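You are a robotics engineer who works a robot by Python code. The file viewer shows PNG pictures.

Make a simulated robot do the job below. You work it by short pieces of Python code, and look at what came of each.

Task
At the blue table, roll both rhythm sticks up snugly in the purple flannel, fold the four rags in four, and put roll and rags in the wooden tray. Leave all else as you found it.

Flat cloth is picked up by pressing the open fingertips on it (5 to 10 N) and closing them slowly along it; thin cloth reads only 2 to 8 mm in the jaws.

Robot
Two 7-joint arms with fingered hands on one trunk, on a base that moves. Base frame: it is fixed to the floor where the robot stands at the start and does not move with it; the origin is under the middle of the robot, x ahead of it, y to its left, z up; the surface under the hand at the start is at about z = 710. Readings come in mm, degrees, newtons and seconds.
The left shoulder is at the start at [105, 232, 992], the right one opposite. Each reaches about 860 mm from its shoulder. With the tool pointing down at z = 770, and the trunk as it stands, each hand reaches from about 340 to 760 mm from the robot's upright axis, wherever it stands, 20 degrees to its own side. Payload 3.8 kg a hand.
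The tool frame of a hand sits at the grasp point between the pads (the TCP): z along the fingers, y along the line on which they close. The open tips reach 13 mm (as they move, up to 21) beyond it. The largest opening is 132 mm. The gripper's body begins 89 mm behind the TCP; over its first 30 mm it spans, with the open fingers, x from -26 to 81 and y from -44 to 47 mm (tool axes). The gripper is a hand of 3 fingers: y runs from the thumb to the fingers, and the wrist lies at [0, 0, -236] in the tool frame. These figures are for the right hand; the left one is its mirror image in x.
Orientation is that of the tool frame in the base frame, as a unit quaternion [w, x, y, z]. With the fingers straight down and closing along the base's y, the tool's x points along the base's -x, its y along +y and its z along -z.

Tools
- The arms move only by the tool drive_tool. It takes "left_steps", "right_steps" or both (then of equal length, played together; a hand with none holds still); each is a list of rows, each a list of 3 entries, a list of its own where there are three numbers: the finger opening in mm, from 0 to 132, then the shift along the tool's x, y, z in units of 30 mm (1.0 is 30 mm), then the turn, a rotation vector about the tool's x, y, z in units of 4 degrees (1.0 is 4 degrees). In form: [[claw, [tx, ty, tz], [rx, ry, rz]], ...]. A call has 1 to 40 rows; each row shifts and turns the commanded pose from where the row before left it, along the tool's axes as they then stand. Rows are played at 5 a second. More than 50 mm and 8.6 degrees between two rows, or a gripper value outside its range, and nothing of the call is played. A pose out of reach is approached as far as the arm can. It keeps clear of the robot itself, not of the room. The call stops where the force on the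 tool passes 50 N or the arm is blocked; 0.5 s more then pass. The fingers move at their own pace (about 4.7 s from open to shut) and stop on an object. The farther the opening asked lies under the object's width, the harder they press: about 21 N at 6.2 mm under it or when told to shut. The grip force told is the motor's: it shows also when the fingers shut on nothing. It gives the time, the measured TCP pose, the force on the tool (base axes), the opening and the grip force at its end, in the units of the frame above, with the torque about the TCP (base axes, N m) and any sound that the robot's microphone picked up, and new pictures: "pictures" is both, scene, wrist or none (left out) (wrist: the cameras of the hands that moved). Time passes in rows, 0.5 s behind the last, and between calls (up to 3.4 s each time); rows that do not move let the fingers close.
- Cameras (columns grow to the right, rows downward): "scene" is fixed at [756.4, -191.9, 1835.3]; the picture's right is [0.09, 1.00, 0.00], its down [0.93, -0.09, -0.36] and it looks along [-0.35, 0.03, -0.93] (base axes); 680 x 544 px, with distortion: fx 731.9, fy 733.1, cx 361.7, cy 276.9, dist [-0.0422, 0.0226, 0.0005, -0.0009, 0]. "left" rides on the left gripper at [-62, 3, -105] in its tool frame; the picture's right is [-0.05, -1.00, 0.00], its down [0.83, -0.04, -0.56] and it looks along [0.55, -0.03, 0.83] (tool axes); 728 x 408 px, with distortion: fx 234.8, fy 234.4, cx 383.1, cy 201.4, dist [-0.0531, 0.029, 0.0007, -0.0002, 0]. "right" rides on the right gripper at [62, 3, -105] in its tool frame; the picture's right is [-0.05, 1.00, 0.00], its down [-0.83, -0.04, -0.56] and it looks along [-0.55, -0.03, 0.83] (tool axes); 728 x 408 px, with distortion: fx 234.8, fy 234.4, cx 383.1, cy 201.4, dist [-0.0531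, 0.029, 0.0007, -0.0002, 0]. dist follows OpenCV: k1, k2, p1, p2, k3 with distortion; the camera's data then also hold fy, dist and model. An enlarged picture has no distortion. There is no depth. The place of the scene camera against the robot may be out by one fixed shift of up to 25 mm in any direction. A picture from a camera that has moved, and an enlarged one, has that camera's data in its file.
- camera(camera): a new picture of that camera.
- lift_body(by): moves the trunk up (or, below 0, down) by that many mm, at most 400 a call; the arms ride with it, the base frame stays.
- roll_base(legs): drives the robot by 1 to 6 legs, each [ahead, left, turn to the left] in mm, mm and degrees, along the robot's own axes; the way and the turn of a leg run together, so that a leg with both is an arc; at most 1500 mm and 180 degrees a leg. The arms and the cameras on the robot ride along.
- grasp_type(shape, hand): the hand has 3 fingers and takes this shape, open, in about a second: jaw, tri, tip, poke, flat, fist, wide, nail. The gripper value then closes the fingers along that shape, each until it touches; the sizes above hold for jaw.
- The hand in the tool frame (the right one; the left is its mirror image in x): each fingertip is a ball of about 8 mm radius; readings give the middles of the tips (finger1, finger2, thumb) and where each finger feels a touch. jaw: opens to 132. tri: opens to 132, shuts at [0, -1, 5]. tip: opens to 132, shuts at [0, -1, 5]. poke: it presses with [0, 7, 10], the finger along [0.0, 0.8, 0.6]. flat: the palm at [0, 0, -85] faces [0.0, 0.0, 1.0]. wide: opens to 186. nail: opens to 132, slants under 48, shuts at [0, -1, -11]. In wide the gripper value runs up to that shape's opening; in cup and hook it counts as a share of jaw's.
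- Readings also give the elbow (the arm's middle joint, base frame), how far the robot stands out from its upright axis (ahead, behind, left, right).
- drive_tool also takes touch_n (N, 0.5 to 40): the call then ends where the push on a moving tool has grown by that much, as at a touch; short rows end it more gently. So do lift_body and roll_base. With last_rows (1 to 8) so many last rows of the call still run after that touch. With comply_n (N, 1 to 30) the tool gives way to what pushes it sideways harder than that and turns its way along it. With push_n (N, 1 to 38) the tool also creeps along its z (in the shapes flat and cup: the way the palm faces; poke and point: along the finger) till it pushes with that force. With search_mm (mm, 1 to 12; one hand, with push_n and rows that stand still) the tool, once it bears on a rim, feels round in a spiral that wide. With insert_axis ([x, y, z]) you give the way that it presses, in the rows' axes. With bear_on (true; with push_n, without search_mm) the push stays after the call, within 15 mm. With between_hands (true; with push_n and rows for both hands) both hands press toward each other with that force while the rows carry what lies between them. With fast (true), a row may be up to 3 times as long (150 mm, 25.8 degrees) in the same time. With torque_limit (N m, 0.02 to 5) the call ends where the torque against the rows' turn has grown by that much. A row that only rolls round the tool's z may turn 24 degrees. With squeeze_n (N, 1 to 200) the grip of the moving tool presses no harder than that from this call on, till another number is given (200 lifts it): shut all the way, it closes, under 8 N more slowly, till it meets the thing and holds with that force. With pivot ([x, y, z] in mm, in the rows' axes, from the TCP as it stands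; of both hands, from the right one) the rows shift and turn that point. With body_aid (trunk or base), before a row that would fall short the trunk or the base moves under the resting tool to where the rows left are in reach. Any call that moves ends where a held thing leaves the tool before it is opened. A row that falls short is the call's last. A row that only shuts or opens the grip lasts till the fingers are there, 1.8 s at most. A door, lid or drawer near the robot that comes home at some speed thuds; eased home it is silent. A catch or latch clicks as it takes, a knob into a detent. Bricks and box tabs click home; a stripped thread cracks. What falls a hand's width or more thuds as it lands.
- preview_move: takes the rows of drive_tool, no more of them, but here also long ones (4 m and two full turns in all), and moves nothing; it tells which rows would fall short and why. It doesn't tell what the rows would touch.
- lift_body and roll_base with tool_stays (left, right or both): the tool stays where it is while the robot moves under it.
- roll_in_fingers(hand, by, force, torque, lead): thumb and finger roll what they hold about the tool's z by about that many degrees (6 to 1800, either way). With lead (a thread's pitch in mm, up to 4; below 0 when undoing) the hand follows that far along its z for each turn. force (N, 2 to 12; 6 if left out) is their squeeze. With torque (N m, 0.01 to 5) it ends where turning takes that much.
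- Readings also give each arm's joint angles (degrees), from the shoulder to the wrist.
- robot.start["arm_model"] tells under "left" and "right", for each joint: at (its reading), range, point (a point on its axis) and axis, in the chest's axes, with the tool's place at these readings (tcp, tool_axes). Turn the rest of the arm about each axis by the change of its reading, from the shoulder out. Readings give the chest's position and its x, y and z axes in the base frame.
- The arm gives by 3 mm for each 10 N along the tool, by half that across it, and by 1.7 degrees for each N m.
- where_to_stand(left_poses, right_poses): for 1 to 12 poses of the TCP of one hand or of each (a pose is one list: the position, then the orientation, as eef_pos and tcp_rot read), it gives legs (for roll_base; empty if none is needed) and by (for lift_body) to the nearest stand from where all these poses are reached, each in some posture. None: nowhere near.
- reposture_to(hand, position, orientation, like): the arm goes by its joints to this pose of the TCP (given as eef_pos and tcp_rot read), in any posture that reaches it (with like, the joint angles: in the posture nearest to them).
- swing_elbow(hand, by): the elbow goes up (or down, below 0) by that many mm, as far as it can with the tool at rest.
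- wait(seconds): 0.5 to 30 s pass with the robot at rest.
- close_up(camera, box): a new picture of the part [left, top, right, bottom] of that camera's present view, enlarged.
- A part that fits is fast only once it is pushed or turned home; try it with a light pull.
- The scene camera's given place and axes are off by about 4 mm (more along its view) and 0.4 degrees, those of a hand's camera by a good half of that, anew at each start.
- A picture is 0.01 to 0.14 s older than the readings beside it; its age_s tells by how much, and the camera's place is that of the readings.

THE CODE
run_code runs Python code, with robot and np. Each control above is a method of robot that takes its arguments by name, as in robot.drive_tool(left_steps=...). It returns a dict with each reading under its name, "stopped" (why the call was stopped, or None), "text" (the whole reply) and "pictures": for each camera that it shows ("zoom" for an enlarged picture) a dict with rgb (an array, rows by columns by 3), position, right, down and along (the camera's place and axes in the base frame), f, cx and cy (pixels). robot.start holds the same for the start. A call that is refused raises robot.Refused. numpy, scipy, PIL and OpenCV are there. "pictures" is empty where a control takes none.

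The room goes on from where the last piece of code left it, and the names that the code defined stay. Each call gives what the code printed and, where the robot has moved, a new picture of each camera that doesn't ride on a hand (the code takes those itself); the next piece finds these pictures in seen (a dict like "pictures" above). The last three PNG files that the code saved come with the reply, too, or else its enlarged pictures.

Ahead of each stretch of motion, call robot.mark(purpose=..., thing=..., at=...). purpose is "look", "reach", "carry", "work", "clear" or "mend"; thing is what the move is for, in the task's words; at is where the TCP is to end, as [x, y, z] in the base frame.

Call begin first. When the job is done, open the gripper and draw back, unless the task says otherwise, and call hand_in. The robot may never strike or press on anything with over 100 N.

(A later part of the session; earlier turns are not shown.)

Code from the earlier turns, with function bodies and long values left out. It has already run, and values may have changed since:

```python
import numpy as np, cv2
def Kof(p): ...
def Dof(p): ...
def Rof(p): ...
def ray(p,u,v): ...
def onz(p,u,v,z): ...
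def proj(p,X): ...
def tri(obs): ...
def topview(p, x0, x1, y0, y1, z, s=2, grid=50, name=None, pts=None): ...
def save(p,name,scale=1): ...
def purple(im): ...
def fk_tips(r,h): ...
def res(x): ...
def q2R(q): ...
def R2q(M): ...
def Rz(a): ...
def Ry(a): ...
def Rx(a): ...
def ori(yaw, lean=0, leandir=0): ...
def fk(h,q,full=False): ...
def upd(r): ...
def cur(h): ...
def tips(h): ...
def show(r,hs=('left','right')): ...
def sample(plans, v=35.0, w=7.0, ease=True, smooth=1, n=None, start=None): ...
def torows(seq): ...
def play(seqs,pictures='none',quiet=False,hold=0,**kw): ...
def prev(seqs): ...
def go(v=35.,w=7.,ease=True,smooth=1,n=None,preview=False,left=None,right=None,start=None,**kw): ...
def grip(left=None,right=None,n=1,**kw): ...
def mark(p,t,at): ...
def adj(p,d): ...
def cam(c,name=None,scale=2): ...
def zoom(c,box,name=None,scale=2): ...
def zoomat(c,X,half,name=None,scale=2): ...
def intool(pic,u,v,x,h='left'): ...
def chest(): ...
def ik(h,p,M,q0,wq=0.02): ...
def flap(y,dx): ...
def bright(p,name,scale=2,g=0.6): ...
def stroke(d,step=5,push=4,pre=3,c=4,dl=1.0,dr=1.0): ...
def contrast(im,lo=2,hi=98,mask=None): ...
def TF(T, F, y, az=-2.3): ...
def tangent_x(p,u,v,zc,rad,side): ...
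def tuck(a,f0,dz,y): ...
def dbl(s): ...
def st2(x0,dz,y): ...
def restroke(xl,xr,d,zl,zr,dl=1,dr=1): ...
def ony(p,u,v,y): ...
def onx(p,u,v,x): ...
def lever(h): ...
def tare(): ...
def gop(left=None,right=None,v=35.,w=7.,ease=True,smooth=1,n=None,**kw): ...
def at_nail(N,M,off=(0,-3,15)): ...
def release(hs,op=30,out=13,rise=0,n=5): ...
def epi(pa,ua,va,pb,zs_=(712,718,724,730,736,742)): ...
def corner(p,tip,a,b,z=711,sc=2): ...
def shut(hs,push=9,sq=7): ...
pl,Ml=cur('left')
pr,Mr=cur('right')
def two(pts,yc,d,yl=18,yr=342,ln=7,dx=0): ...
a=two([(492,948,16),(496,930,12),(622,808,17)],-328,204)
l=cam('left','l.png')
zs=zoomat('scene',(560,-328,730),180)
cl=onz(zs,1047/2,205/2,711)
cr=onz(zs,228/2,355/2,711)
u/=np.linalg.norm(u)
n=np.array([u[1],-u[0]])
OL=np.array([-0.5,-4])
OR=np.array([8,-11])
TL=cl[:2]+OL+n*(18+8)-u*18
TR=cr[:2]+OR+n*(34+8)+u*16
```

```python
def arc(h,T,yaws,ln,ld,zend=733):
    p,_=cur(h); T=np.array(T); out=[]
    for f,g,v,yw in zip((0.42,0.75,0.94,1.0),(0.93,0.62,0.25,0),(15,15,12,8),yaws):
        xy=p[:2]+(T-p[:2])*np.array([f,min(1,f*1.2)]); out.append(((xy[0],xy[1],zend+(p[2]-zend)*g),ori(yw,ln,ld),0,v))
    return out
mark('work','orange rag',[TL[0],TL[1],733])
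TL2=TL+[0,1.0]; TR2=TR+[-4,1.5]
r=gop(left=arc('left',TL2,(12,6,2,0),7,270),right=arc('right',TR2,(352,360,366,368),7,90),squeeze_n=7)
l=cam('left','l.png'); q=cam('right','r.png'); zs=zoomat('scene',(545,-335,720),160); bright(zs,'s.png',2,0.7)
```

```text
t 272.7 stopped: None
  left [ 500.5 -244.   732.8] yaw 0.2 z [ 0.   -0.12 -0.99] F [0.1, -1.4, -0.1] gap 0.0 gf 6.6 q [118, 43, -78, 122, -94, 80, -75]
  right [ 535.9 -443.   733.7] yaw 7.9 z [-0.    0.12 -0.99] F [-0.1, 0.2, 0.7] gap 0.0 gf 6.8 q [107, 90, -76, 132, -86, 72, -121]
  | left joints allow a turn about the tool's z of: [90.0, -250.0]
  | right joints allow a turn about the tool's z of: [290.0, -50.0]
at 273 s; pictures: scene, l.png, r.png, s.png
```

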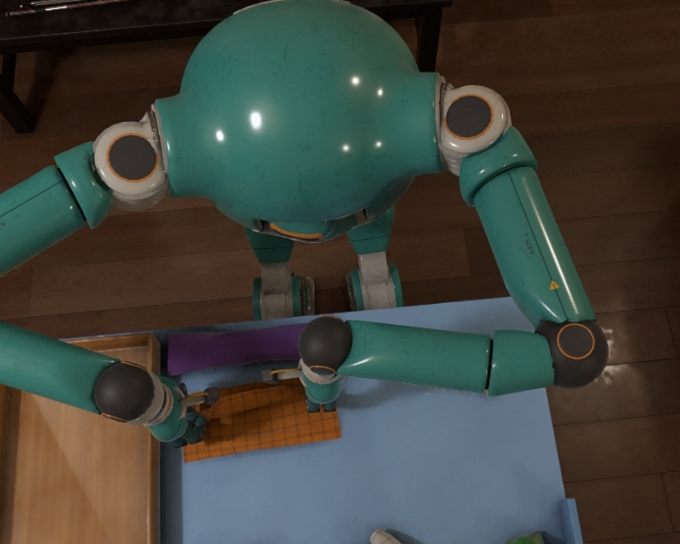

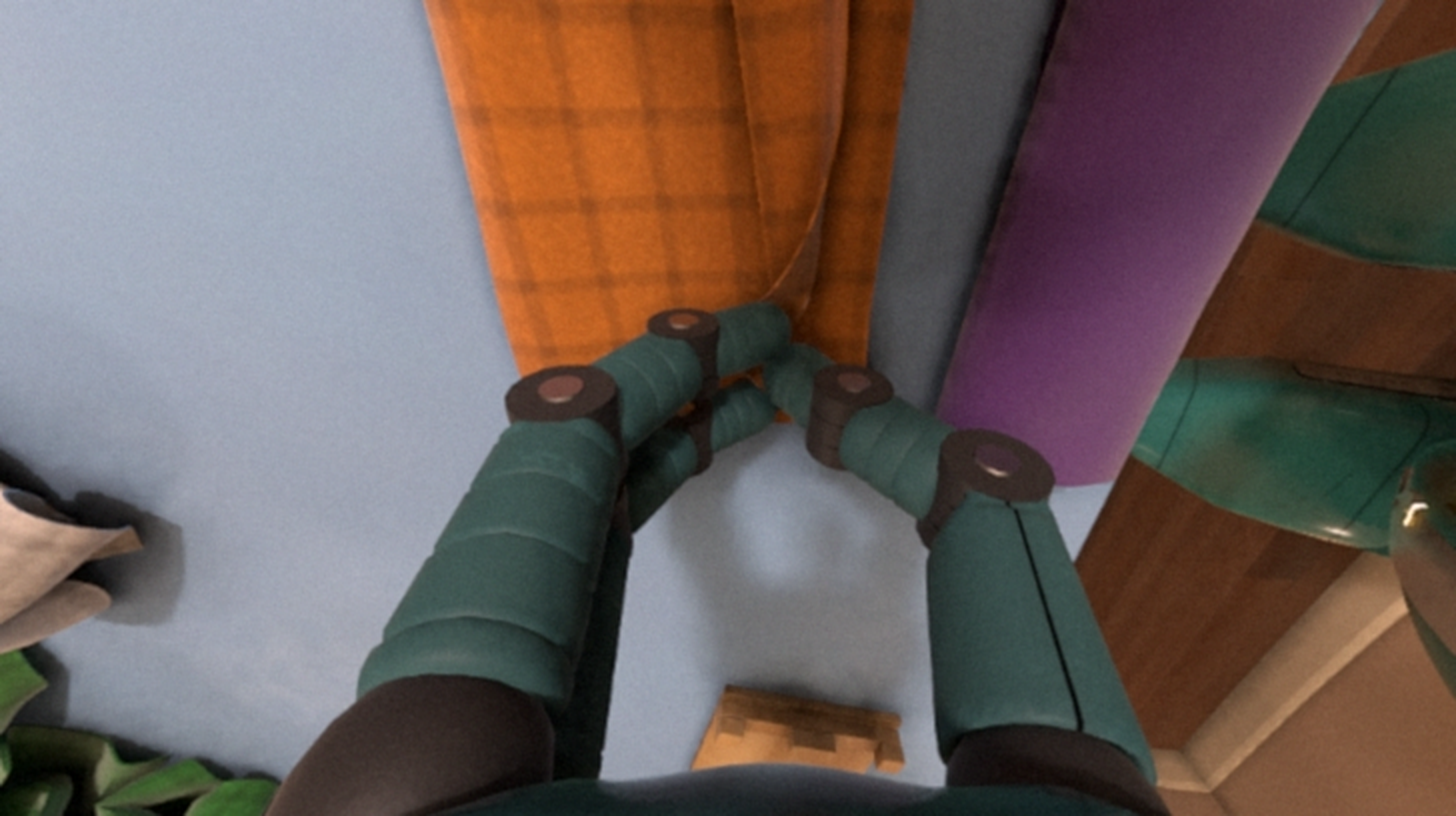

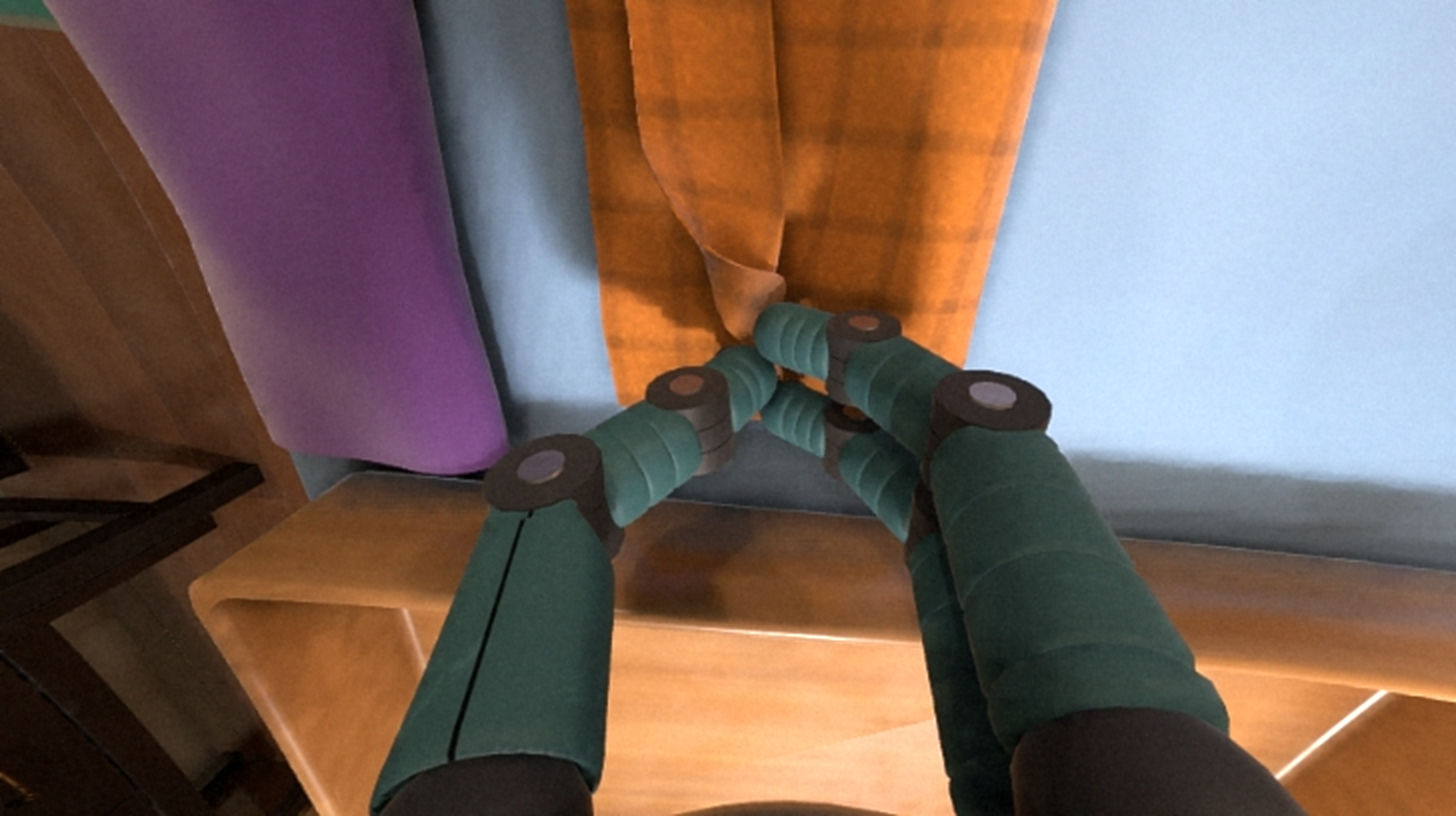

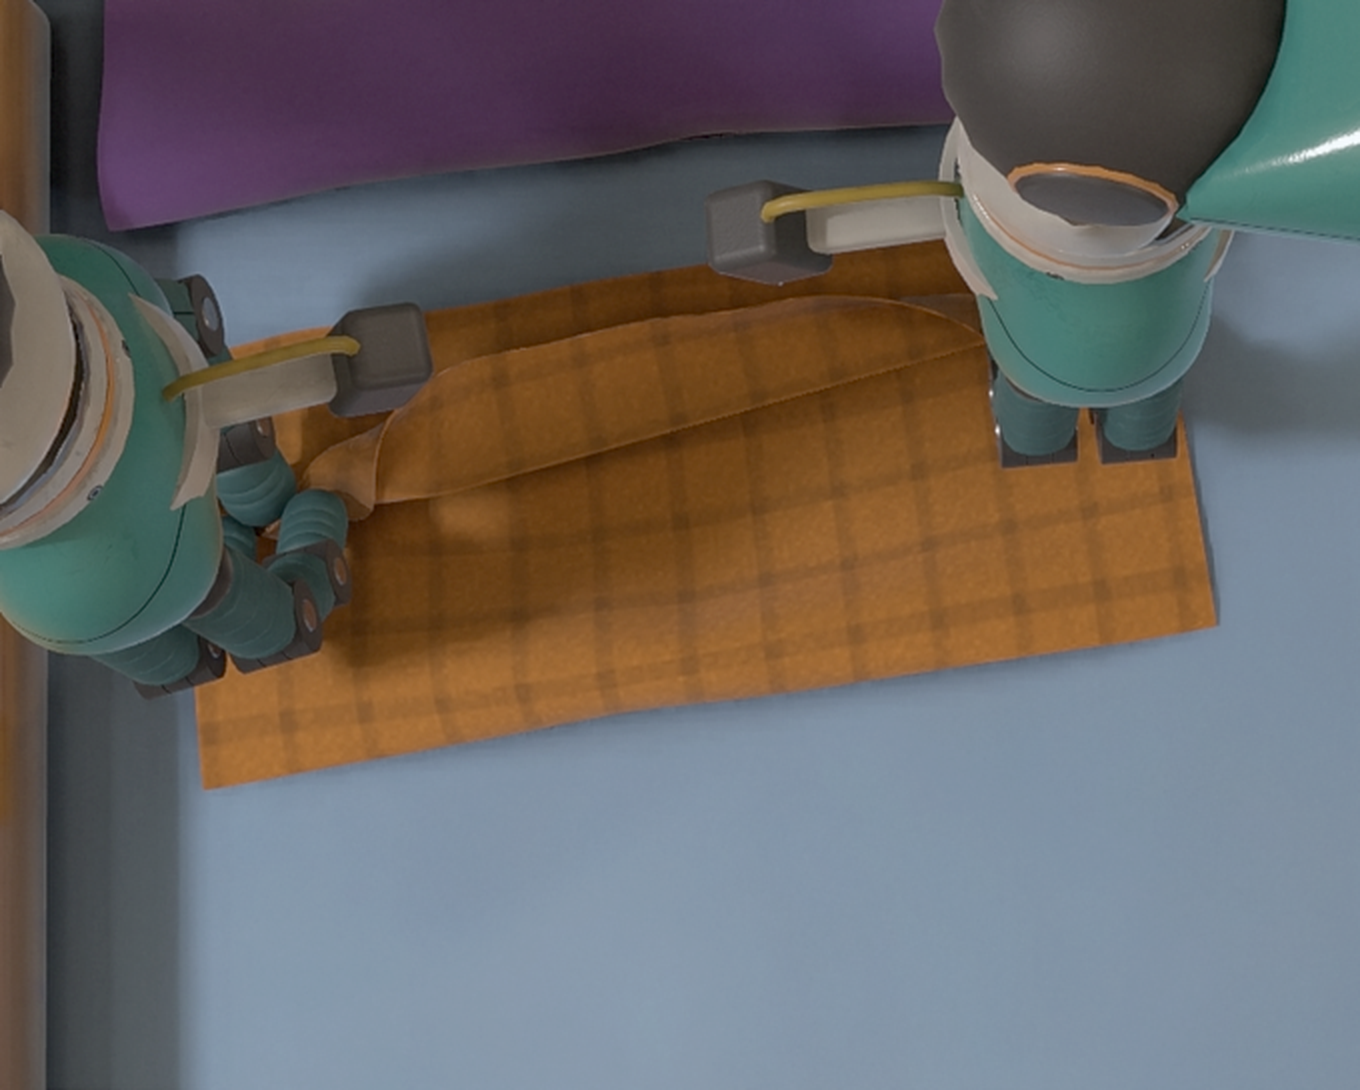

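```python
f=lambda u,v,z:onz(zs,u/2,v/2,z)
E1,E2=f(240,345,711),f(940,240,711); u=(E2-E1)[:2]; u/=np.linalg.norm(u); n=np.array([u[1],-u[0]])
for nm,uv,z in [('edge',(600,283),711),('fold R',(205,790),714),('fold M',(690,703),714),('fold L',(1217,625),714),('crest',(470,360),722),('crest',(650,318),722),('crest',(850,296),722),('hem edge',(450,492),728),('hem edge',(680,430),728),('hem edge',(900,368),728),('line',(690,590),714),('line',(690,512),714),('line',(690,665),718)]:
    X=f(*uv,z); print(nm,X.round(0),'from edge %.1f along %.1f'%((X-E1)[:2]@n,(X-E1)[:2]@u))
zz=zoomat('scene',(510,-340,720),70); bright(zz,'s.png',2,0.7)
```

```text
edge [ 478. -354.  711.] from edge -2.0 along 87.7
fold R [ 589. -451.  714.] from edge 104.5 along -14.5
fold M [ 581. -337.  714.] from edge 101.8 along 99.6
fold L [ 576. -212.  714.] from edge 102.6 along 224.7
crest [ 496. -384.  722.] from edge 14.7 along 56.6
crest [ 491. -341.  722.] from edge 11.1 along 100.3
crest [ 490. -293.  722.] from edge 13.0 along 148.4
hem edge [ 529. -389.  728.] from edge 46.7 along 50.3
hem edge [ 520. -334.  728.] from edge 40.3 along 105.4
hem edge [ 510. -281.  728.] from edge 33.5 along 158.7
line [ 555. -336.  714.] from edge 75.6 along 102.3
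line [ 537. -335.  714.] from edge 57.2 along 104.2
line [ 573. -336.  718.] from edge 93.7 along 101.0
at 273 s; pictures: s.png
```

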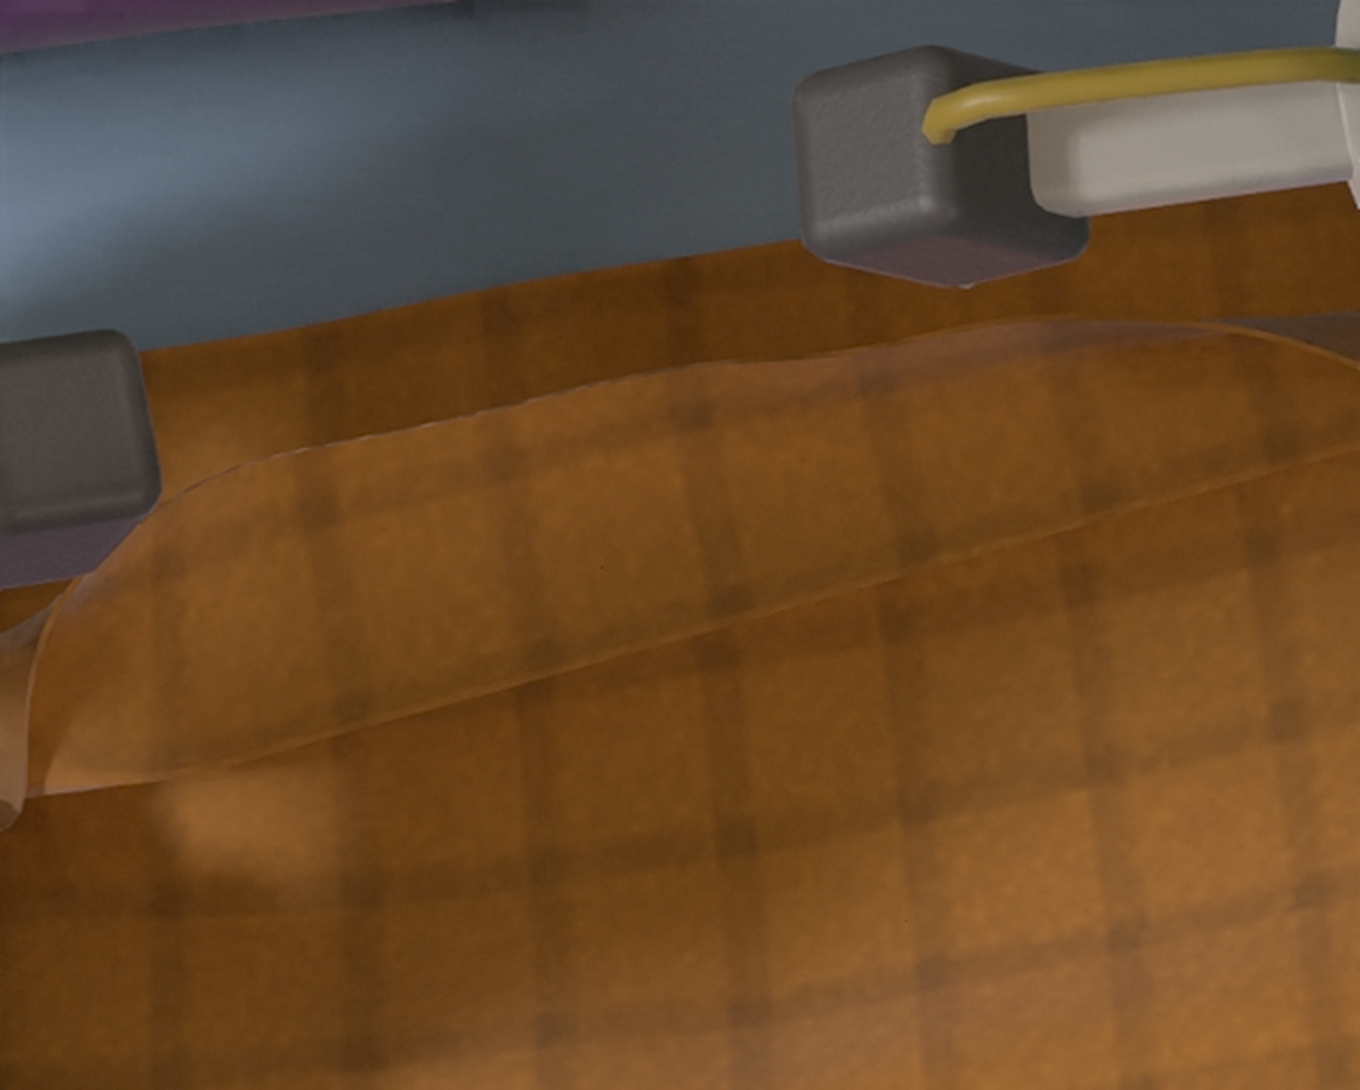

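```python
pl,Ml=cur('left'); pr,Mr=cur('right')
N=np.r_[n,0]
def back(p,M,d): return [(p+N*d*0.6+[0,0,34],M,0,12),(p+N*(d+10)+[0,0,44],M,0,10),(p+N*(d+4)+[0,0,20],M,0,10),(p+N*d,M,0,8)]
r=gop(left=back(pl+[0,-1,0],Ml,22),right=back(pr,Mr,20),squeeze_n=7)
zs=zoomat('scene',(545,-335,720),160); bright(zs,'s.png',2,0.7); l=cam('left','l.png'); q=cam('right','r.png')
for nm,uv,z in [('edge',(600,283),711)]: pass
```

```text
t 275.5 stopped: None
  left [ 521.9 -244.3  732.8] yaw 0.2 z [ 0.   -0.12 -0.99] F [0.0, -0.7, 0.0] gap 0.0 gf 6.5 q [117, 44, -77, 118, -93, 81, -80]
  right [ 556.  -442.5  733.3] yaw 8.4 z [-0.    0.12 -0.99] F [0.0, -0.3, 0.6] gap 0.0 gf 6.7 q [106, 88, -75, 127, -85, 74, -124]
  | left joints allow a turn about the tool's z of: [90.0, -250.0]
  | right joints allow a turn about the tool's z of: [290.0, -40.0]
at 275 s; pictures: scene, s.png, l.png, r.png
```

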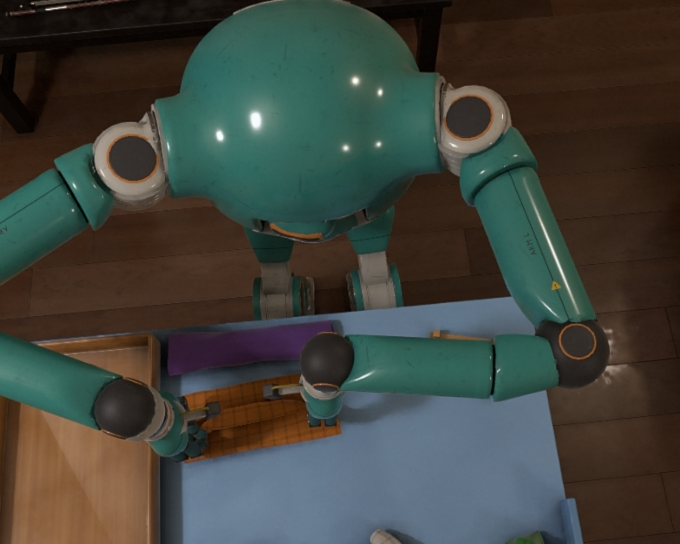

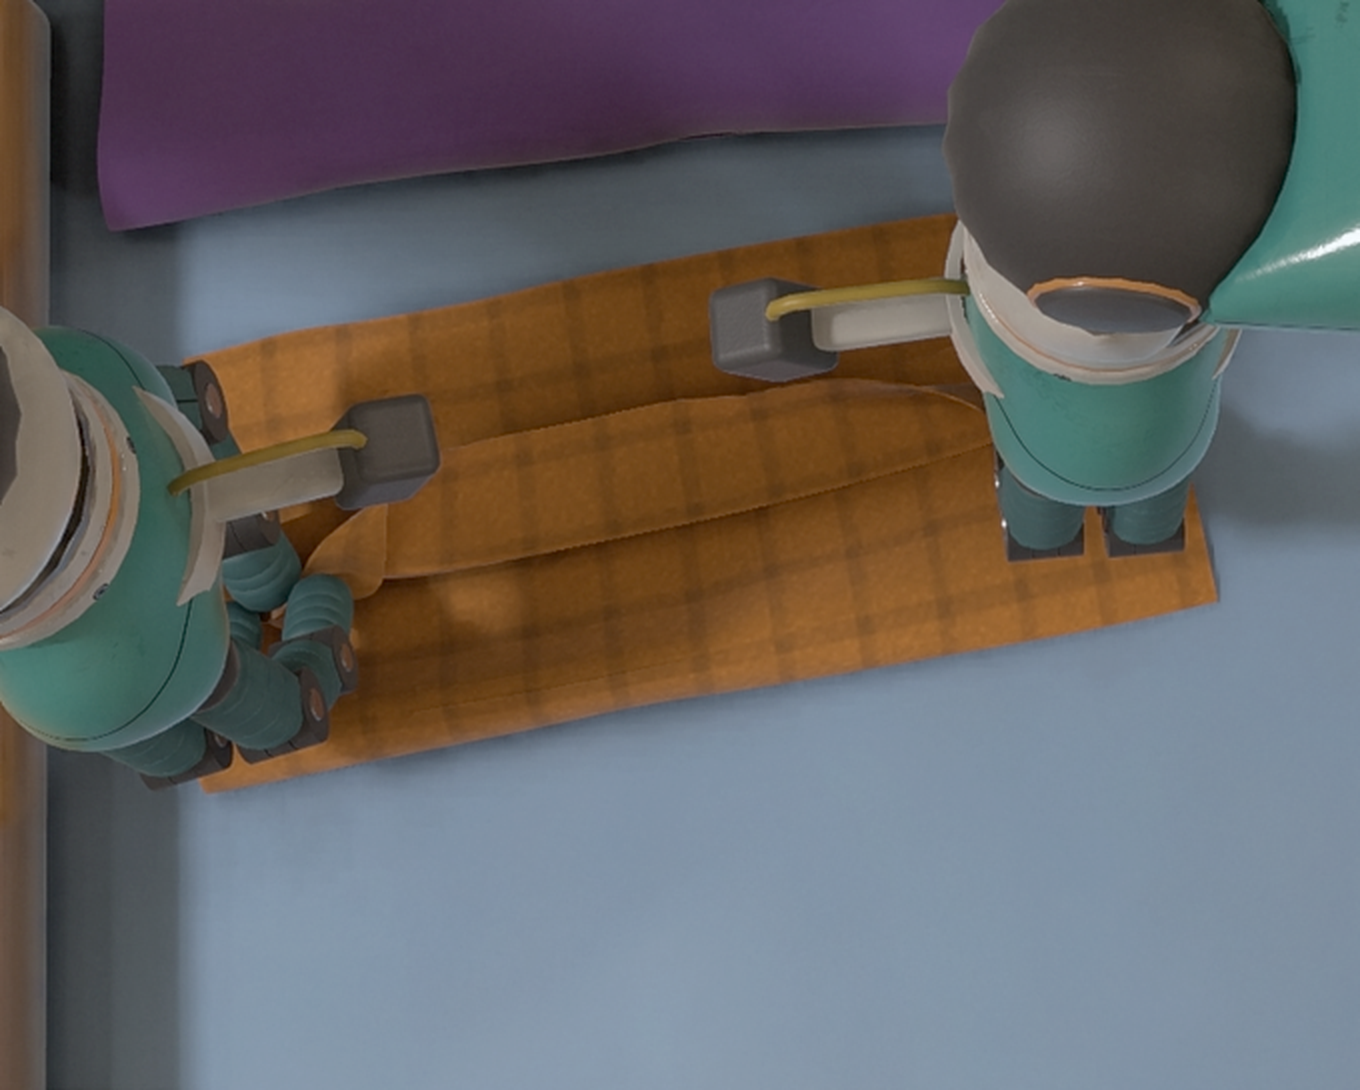

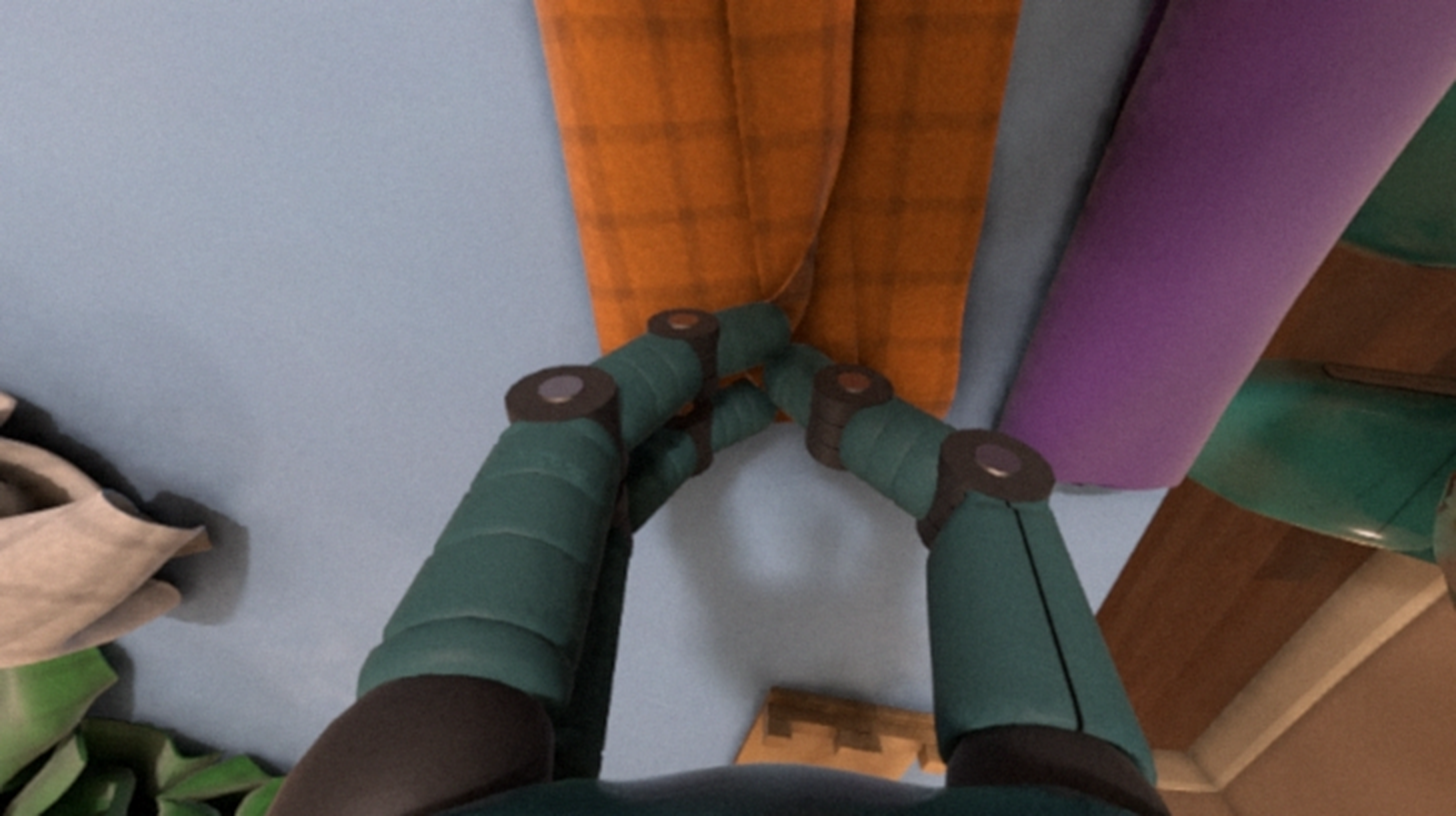

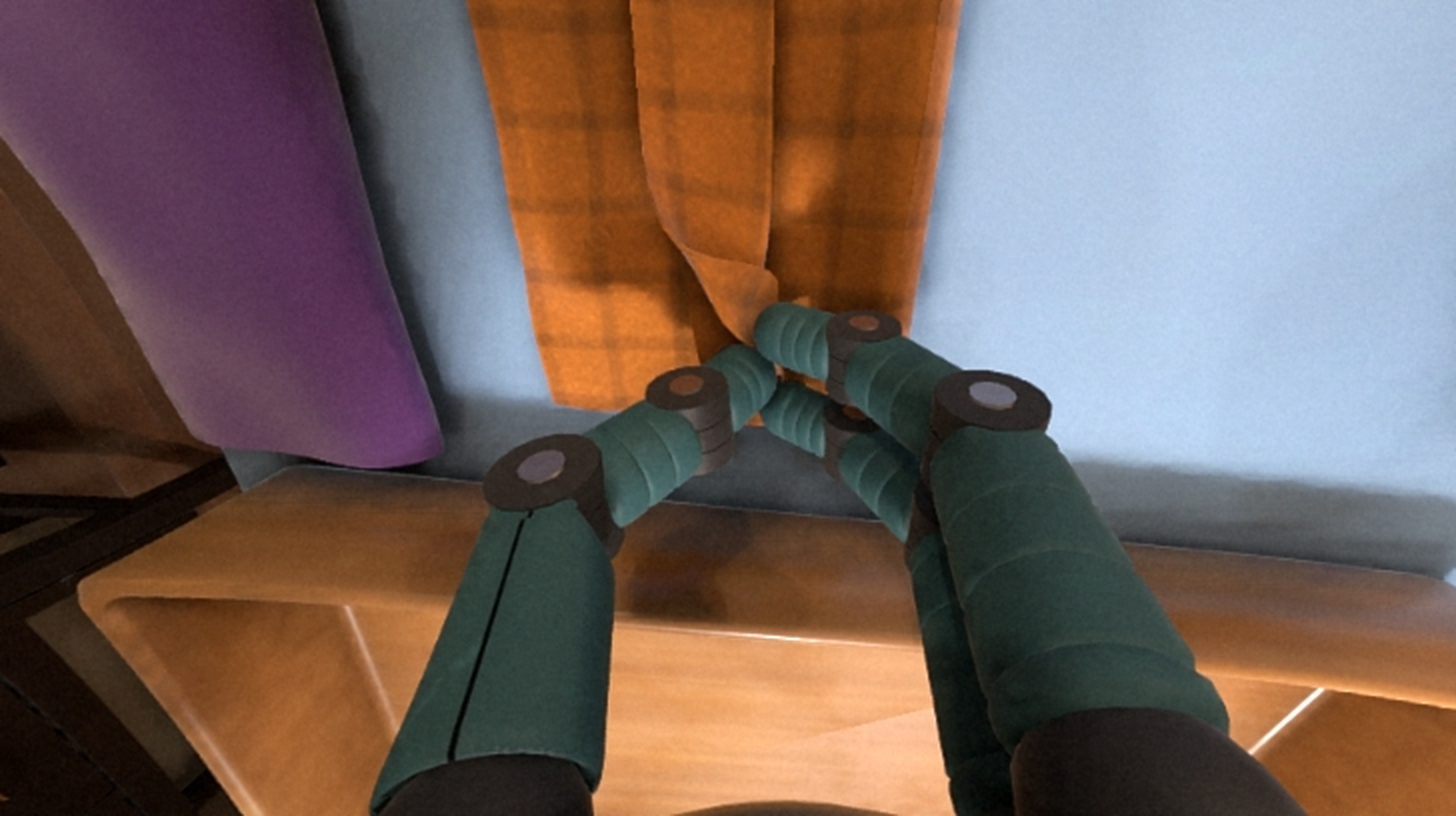

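```python
import inspect
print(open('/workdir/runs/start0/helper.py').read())
ps=cam('scene','s.png'); pl=cam('left','l.png'); pr=cam('right','r.png')
for h in('left','right'): print(cur(h), tips(h))
```

```text
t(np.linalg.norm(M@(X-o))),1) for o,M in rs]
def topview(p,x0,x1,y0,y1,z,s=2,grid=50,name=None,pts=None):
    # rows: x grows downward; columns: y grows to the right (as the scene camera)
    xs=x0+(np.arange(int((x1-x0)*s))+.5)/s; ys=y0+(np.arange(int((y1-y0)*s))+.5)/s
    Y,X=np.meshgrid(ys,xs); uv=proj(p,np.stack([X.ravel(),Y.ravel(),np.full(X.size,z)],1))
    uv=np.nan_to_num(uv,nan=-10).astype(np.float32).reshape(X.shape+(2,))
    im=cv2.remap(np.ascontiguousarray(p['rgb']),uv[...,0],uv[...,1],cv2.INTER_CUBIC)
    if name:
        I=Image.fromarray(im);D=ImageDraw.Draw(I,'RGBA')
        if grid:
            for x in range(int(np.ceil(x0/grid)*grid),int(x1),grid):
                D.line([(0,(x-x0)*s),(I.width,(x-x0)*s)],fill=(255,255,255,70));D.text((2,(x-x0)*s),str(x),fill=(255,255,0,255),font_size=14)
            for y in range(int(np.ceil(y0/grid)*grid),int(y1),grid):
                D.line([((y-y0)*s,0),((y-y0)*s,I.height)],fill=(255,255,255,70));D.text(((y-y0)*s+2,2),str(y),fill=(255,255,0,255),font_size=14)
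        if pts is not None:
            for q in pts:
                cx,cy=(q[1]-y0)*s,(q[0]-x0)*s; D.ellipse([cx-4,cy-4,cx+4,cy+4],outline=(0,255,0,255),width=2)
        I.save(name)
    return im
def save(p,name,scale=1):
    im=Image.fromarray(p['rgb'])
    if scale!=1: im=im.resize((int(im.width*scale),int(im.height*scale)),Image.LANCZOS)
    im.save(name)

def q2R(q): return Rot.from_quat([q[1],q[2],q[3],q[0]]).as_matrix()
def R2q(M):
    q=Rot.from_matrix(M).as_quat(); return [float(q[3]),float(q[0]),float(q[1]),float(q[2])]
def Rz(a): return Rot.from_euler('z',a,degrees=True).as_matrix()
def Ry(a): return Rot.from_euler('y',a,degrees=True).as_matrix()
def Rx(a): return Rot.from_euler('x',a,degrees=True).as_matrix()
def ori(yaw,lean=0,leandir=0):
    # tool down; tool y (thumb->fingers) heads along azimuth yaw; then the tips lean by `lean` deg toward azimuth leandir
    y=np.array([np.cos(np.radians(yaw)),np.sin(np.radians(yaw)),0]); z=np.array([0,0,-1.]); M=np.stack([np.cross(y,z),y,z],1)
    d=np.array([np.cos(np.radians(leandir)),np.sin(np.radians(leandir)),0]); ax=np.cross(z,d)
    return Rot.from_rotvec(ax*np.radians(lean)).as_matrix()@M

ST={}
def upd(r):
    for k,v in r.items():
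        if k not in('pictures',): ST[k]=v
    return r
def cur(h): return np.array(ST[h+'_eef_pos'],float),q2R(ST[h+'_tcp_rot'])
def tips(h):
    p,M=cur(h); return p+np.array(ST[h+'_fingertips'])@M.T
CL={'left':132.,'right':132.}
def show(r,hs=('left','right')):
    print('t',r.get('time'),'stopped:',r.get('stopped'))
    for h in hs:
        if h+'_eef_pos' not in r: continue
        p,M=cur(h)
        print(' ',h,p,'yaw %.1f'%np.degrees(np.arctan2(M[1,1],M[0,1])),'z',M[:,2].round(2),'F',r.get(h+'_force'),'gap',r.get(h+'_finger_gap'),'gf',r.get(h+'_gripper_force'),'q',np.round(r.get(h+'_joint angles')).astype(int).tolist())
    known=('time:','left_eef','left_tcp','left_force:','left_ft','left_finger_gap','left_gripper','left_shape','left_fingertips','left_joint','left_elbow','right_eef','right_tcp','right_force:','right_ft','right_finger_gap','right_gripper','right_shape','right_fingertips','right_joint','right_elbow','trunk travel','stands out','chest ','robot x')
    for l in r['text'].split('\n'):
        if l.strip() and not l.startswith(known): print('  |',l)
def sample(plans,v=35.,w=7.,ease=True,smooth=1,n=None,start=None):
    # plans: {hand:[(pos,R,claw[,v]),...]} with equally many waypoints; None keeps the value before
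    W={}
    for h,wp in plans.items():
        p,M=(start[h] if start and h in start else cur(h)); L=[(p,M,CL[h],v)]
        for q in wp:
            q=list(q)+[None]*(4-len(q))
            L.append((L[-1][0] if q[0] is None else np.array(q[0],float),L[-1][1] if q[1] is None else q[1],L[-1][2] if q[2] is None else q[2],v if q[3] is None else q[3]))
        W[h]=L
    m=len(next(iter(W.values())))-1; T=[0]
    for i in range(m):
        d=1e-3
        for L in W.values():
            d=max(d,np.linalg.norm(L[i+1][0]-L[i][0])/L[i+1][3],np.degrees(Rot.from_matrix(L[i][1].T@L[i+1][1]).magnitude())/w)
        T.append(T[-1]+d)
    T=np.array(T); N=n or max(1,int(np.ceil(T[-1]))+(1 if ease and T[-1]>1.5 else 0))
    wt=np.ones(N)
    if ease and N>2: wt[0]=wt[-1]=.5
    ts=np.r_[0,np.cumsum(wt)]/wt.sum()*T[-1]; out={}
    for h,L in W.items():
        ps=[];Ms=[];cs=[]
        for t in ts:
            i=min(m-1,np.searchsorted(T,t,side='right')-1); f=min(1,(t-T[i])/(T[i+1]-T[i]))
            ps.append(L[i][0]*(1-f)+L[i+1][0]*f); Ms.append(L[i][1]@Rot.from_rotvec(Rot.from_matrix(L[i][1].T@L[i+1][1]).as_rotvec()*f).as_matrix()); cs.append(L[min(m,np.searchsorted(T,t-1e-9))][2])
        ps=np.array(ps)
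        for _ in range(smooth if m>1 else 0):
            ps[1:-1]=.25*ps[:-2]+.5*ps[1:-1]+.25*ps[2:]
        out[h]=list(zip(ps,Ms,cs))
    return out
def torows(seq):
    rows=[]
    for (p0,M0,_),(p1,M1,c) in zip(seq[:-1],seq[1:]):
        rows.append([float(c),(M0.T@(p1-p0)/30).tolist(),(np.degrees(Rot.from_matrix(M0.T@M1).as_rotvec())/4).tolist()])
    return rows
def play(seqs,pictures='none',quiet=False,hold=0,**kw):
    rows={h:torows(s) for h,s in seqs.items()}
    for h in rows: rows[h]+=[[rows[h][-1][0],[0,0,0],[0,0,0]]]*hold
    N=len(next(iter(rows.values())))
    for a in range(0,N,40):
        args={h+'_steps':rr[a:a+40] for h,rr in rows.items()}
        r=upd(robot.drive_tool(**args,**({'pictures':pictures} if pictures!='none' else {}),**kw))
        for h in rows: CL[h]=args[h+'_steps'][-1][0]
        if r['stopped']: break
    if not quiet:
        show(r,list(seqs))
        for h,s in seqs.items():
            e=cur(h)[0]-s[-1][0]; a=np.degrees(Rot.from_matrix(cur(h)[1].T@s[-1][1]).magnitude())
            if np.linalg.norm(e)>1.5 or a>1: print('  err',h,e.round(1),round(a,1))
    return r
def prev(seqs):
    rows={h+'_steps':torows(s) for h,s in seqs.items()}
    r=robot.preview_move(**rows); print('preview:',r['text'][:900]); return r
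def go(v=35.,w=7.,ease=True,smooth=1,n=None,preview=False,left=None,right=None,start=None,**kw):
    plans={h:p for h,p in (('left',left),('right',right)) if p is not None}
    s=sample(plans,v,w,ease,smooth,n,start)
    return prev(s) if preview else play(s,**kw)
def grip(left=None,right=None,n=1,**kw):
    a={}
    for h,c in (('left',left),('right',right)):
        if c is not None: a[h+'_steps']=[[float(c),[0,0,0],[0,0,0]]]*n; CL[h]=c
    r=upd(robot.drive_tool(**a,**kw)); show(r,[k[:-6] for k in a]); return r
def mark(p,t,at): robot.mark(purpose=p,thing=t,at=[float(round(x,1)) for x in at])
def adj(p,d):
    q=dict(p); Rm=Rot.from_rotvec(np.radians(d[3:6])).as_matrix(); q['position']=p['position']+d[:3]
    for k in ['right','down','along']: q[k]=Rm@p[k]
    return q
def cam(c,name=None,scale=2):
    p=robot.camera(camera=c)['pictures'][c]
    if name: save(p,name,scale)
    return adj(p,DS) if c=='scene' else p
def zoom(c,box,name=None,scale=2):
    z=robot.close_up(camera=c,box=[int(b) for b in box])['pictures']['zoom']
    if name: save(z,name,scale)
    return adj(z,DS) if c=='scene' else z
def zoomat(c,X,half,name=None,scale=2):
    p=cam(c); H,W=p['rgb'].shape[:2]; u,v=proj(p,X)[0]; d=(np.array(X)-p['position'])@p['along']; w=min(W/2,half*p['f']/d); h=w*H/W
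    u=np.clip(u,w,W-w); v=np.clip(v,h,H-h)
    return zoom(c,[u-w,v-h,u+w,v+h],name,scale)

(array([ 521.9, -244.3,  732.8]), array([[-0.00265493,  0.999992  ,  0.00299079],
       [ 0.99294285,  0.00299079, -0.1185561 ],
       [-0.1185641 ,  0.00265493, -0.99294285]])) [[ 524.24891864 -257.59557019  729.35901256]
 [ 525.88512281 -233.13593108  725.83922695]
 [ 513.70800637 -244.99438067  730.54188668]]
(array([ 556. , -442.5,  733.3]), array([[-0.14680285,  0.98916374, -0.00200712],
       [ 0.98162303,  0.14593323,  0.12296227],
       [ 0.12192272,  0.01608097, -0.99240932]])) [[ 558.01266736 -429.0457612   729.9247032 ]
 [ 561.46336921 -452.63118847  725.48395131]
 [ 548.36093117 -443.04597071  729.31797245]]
at 275 s; pictures: s.png, l.png, r.png
```

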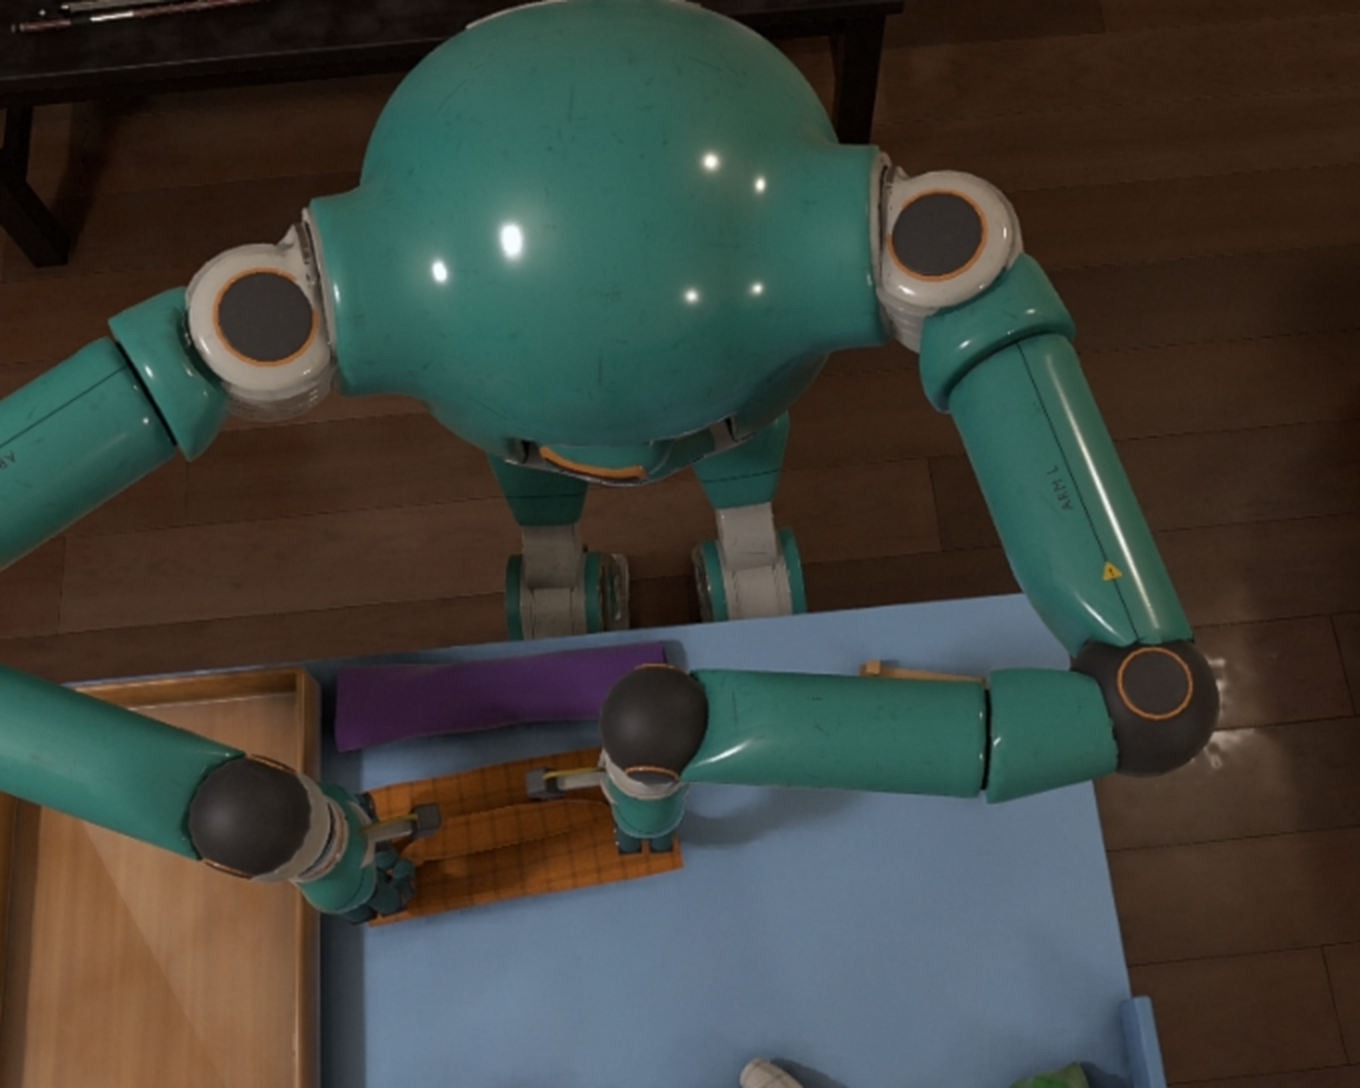

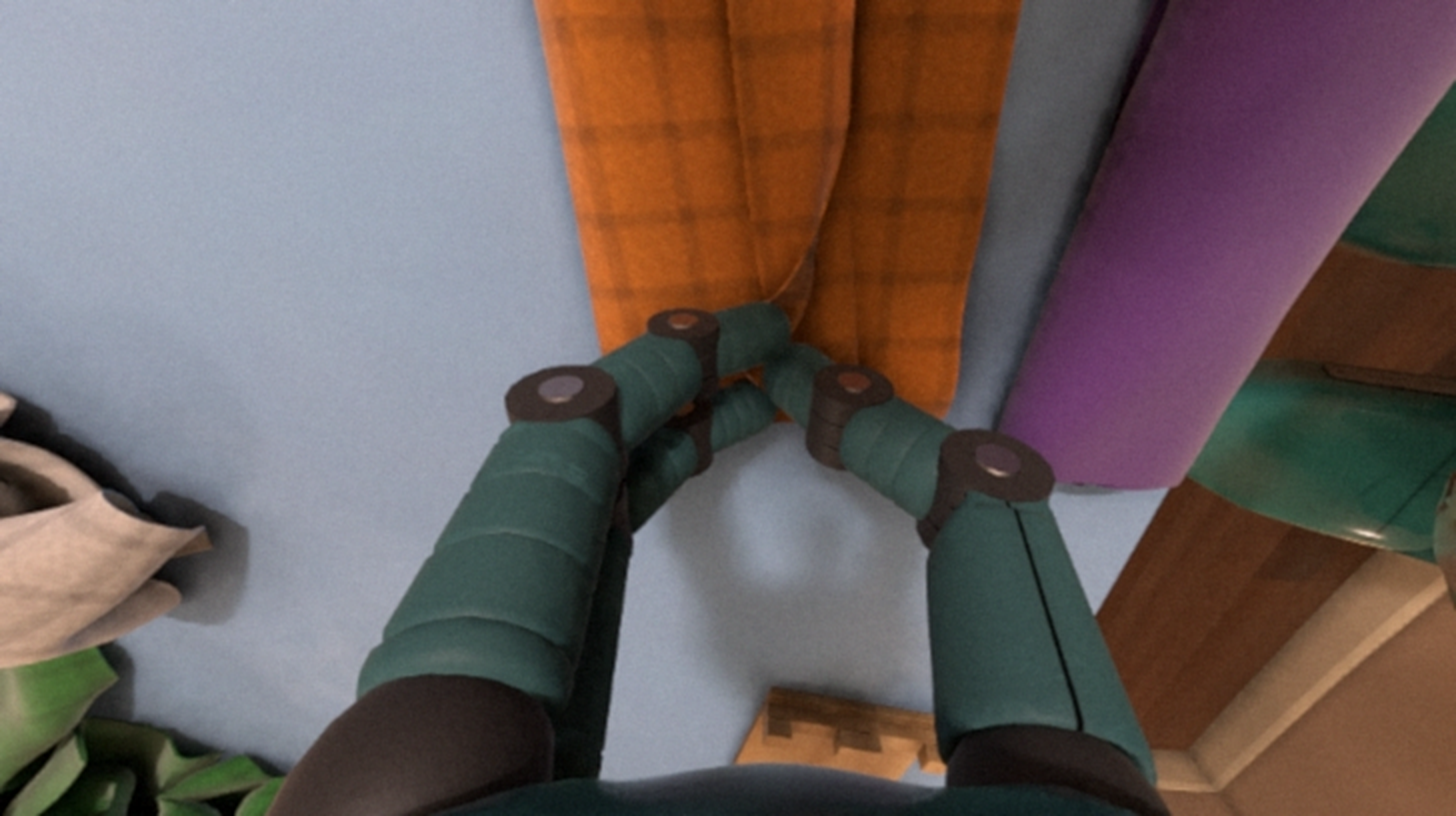

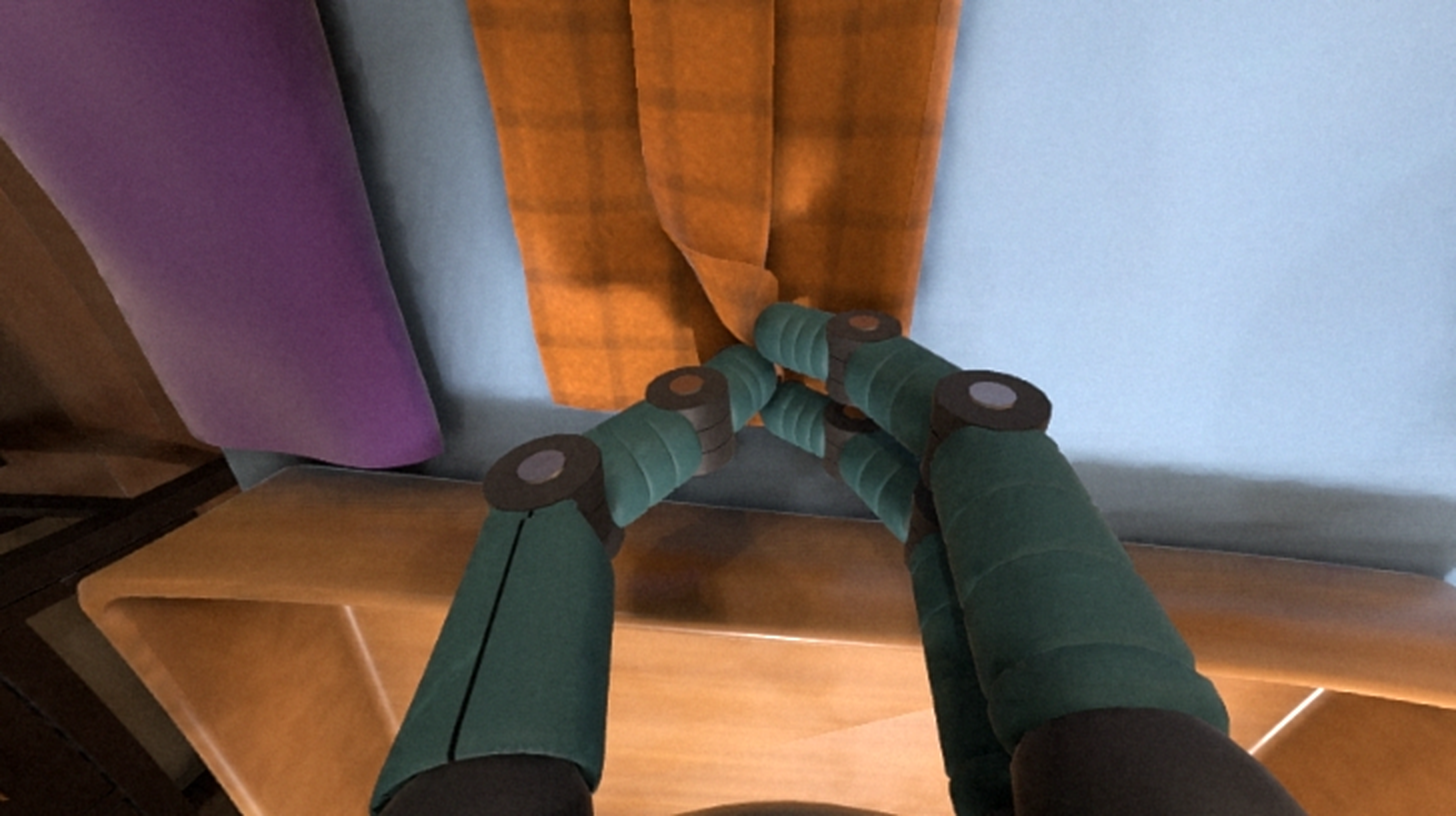

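```python
zs=zoomat('scene',(535,-340,715),170,'zs.png')
zl=zoom('left',[260,80,500,215],'zl.png'); zr=zoom('right',[250,80,490,215],'zr.png')
```

```text
at 275 s; pictures: zs.png, zl.png, zr.png
```

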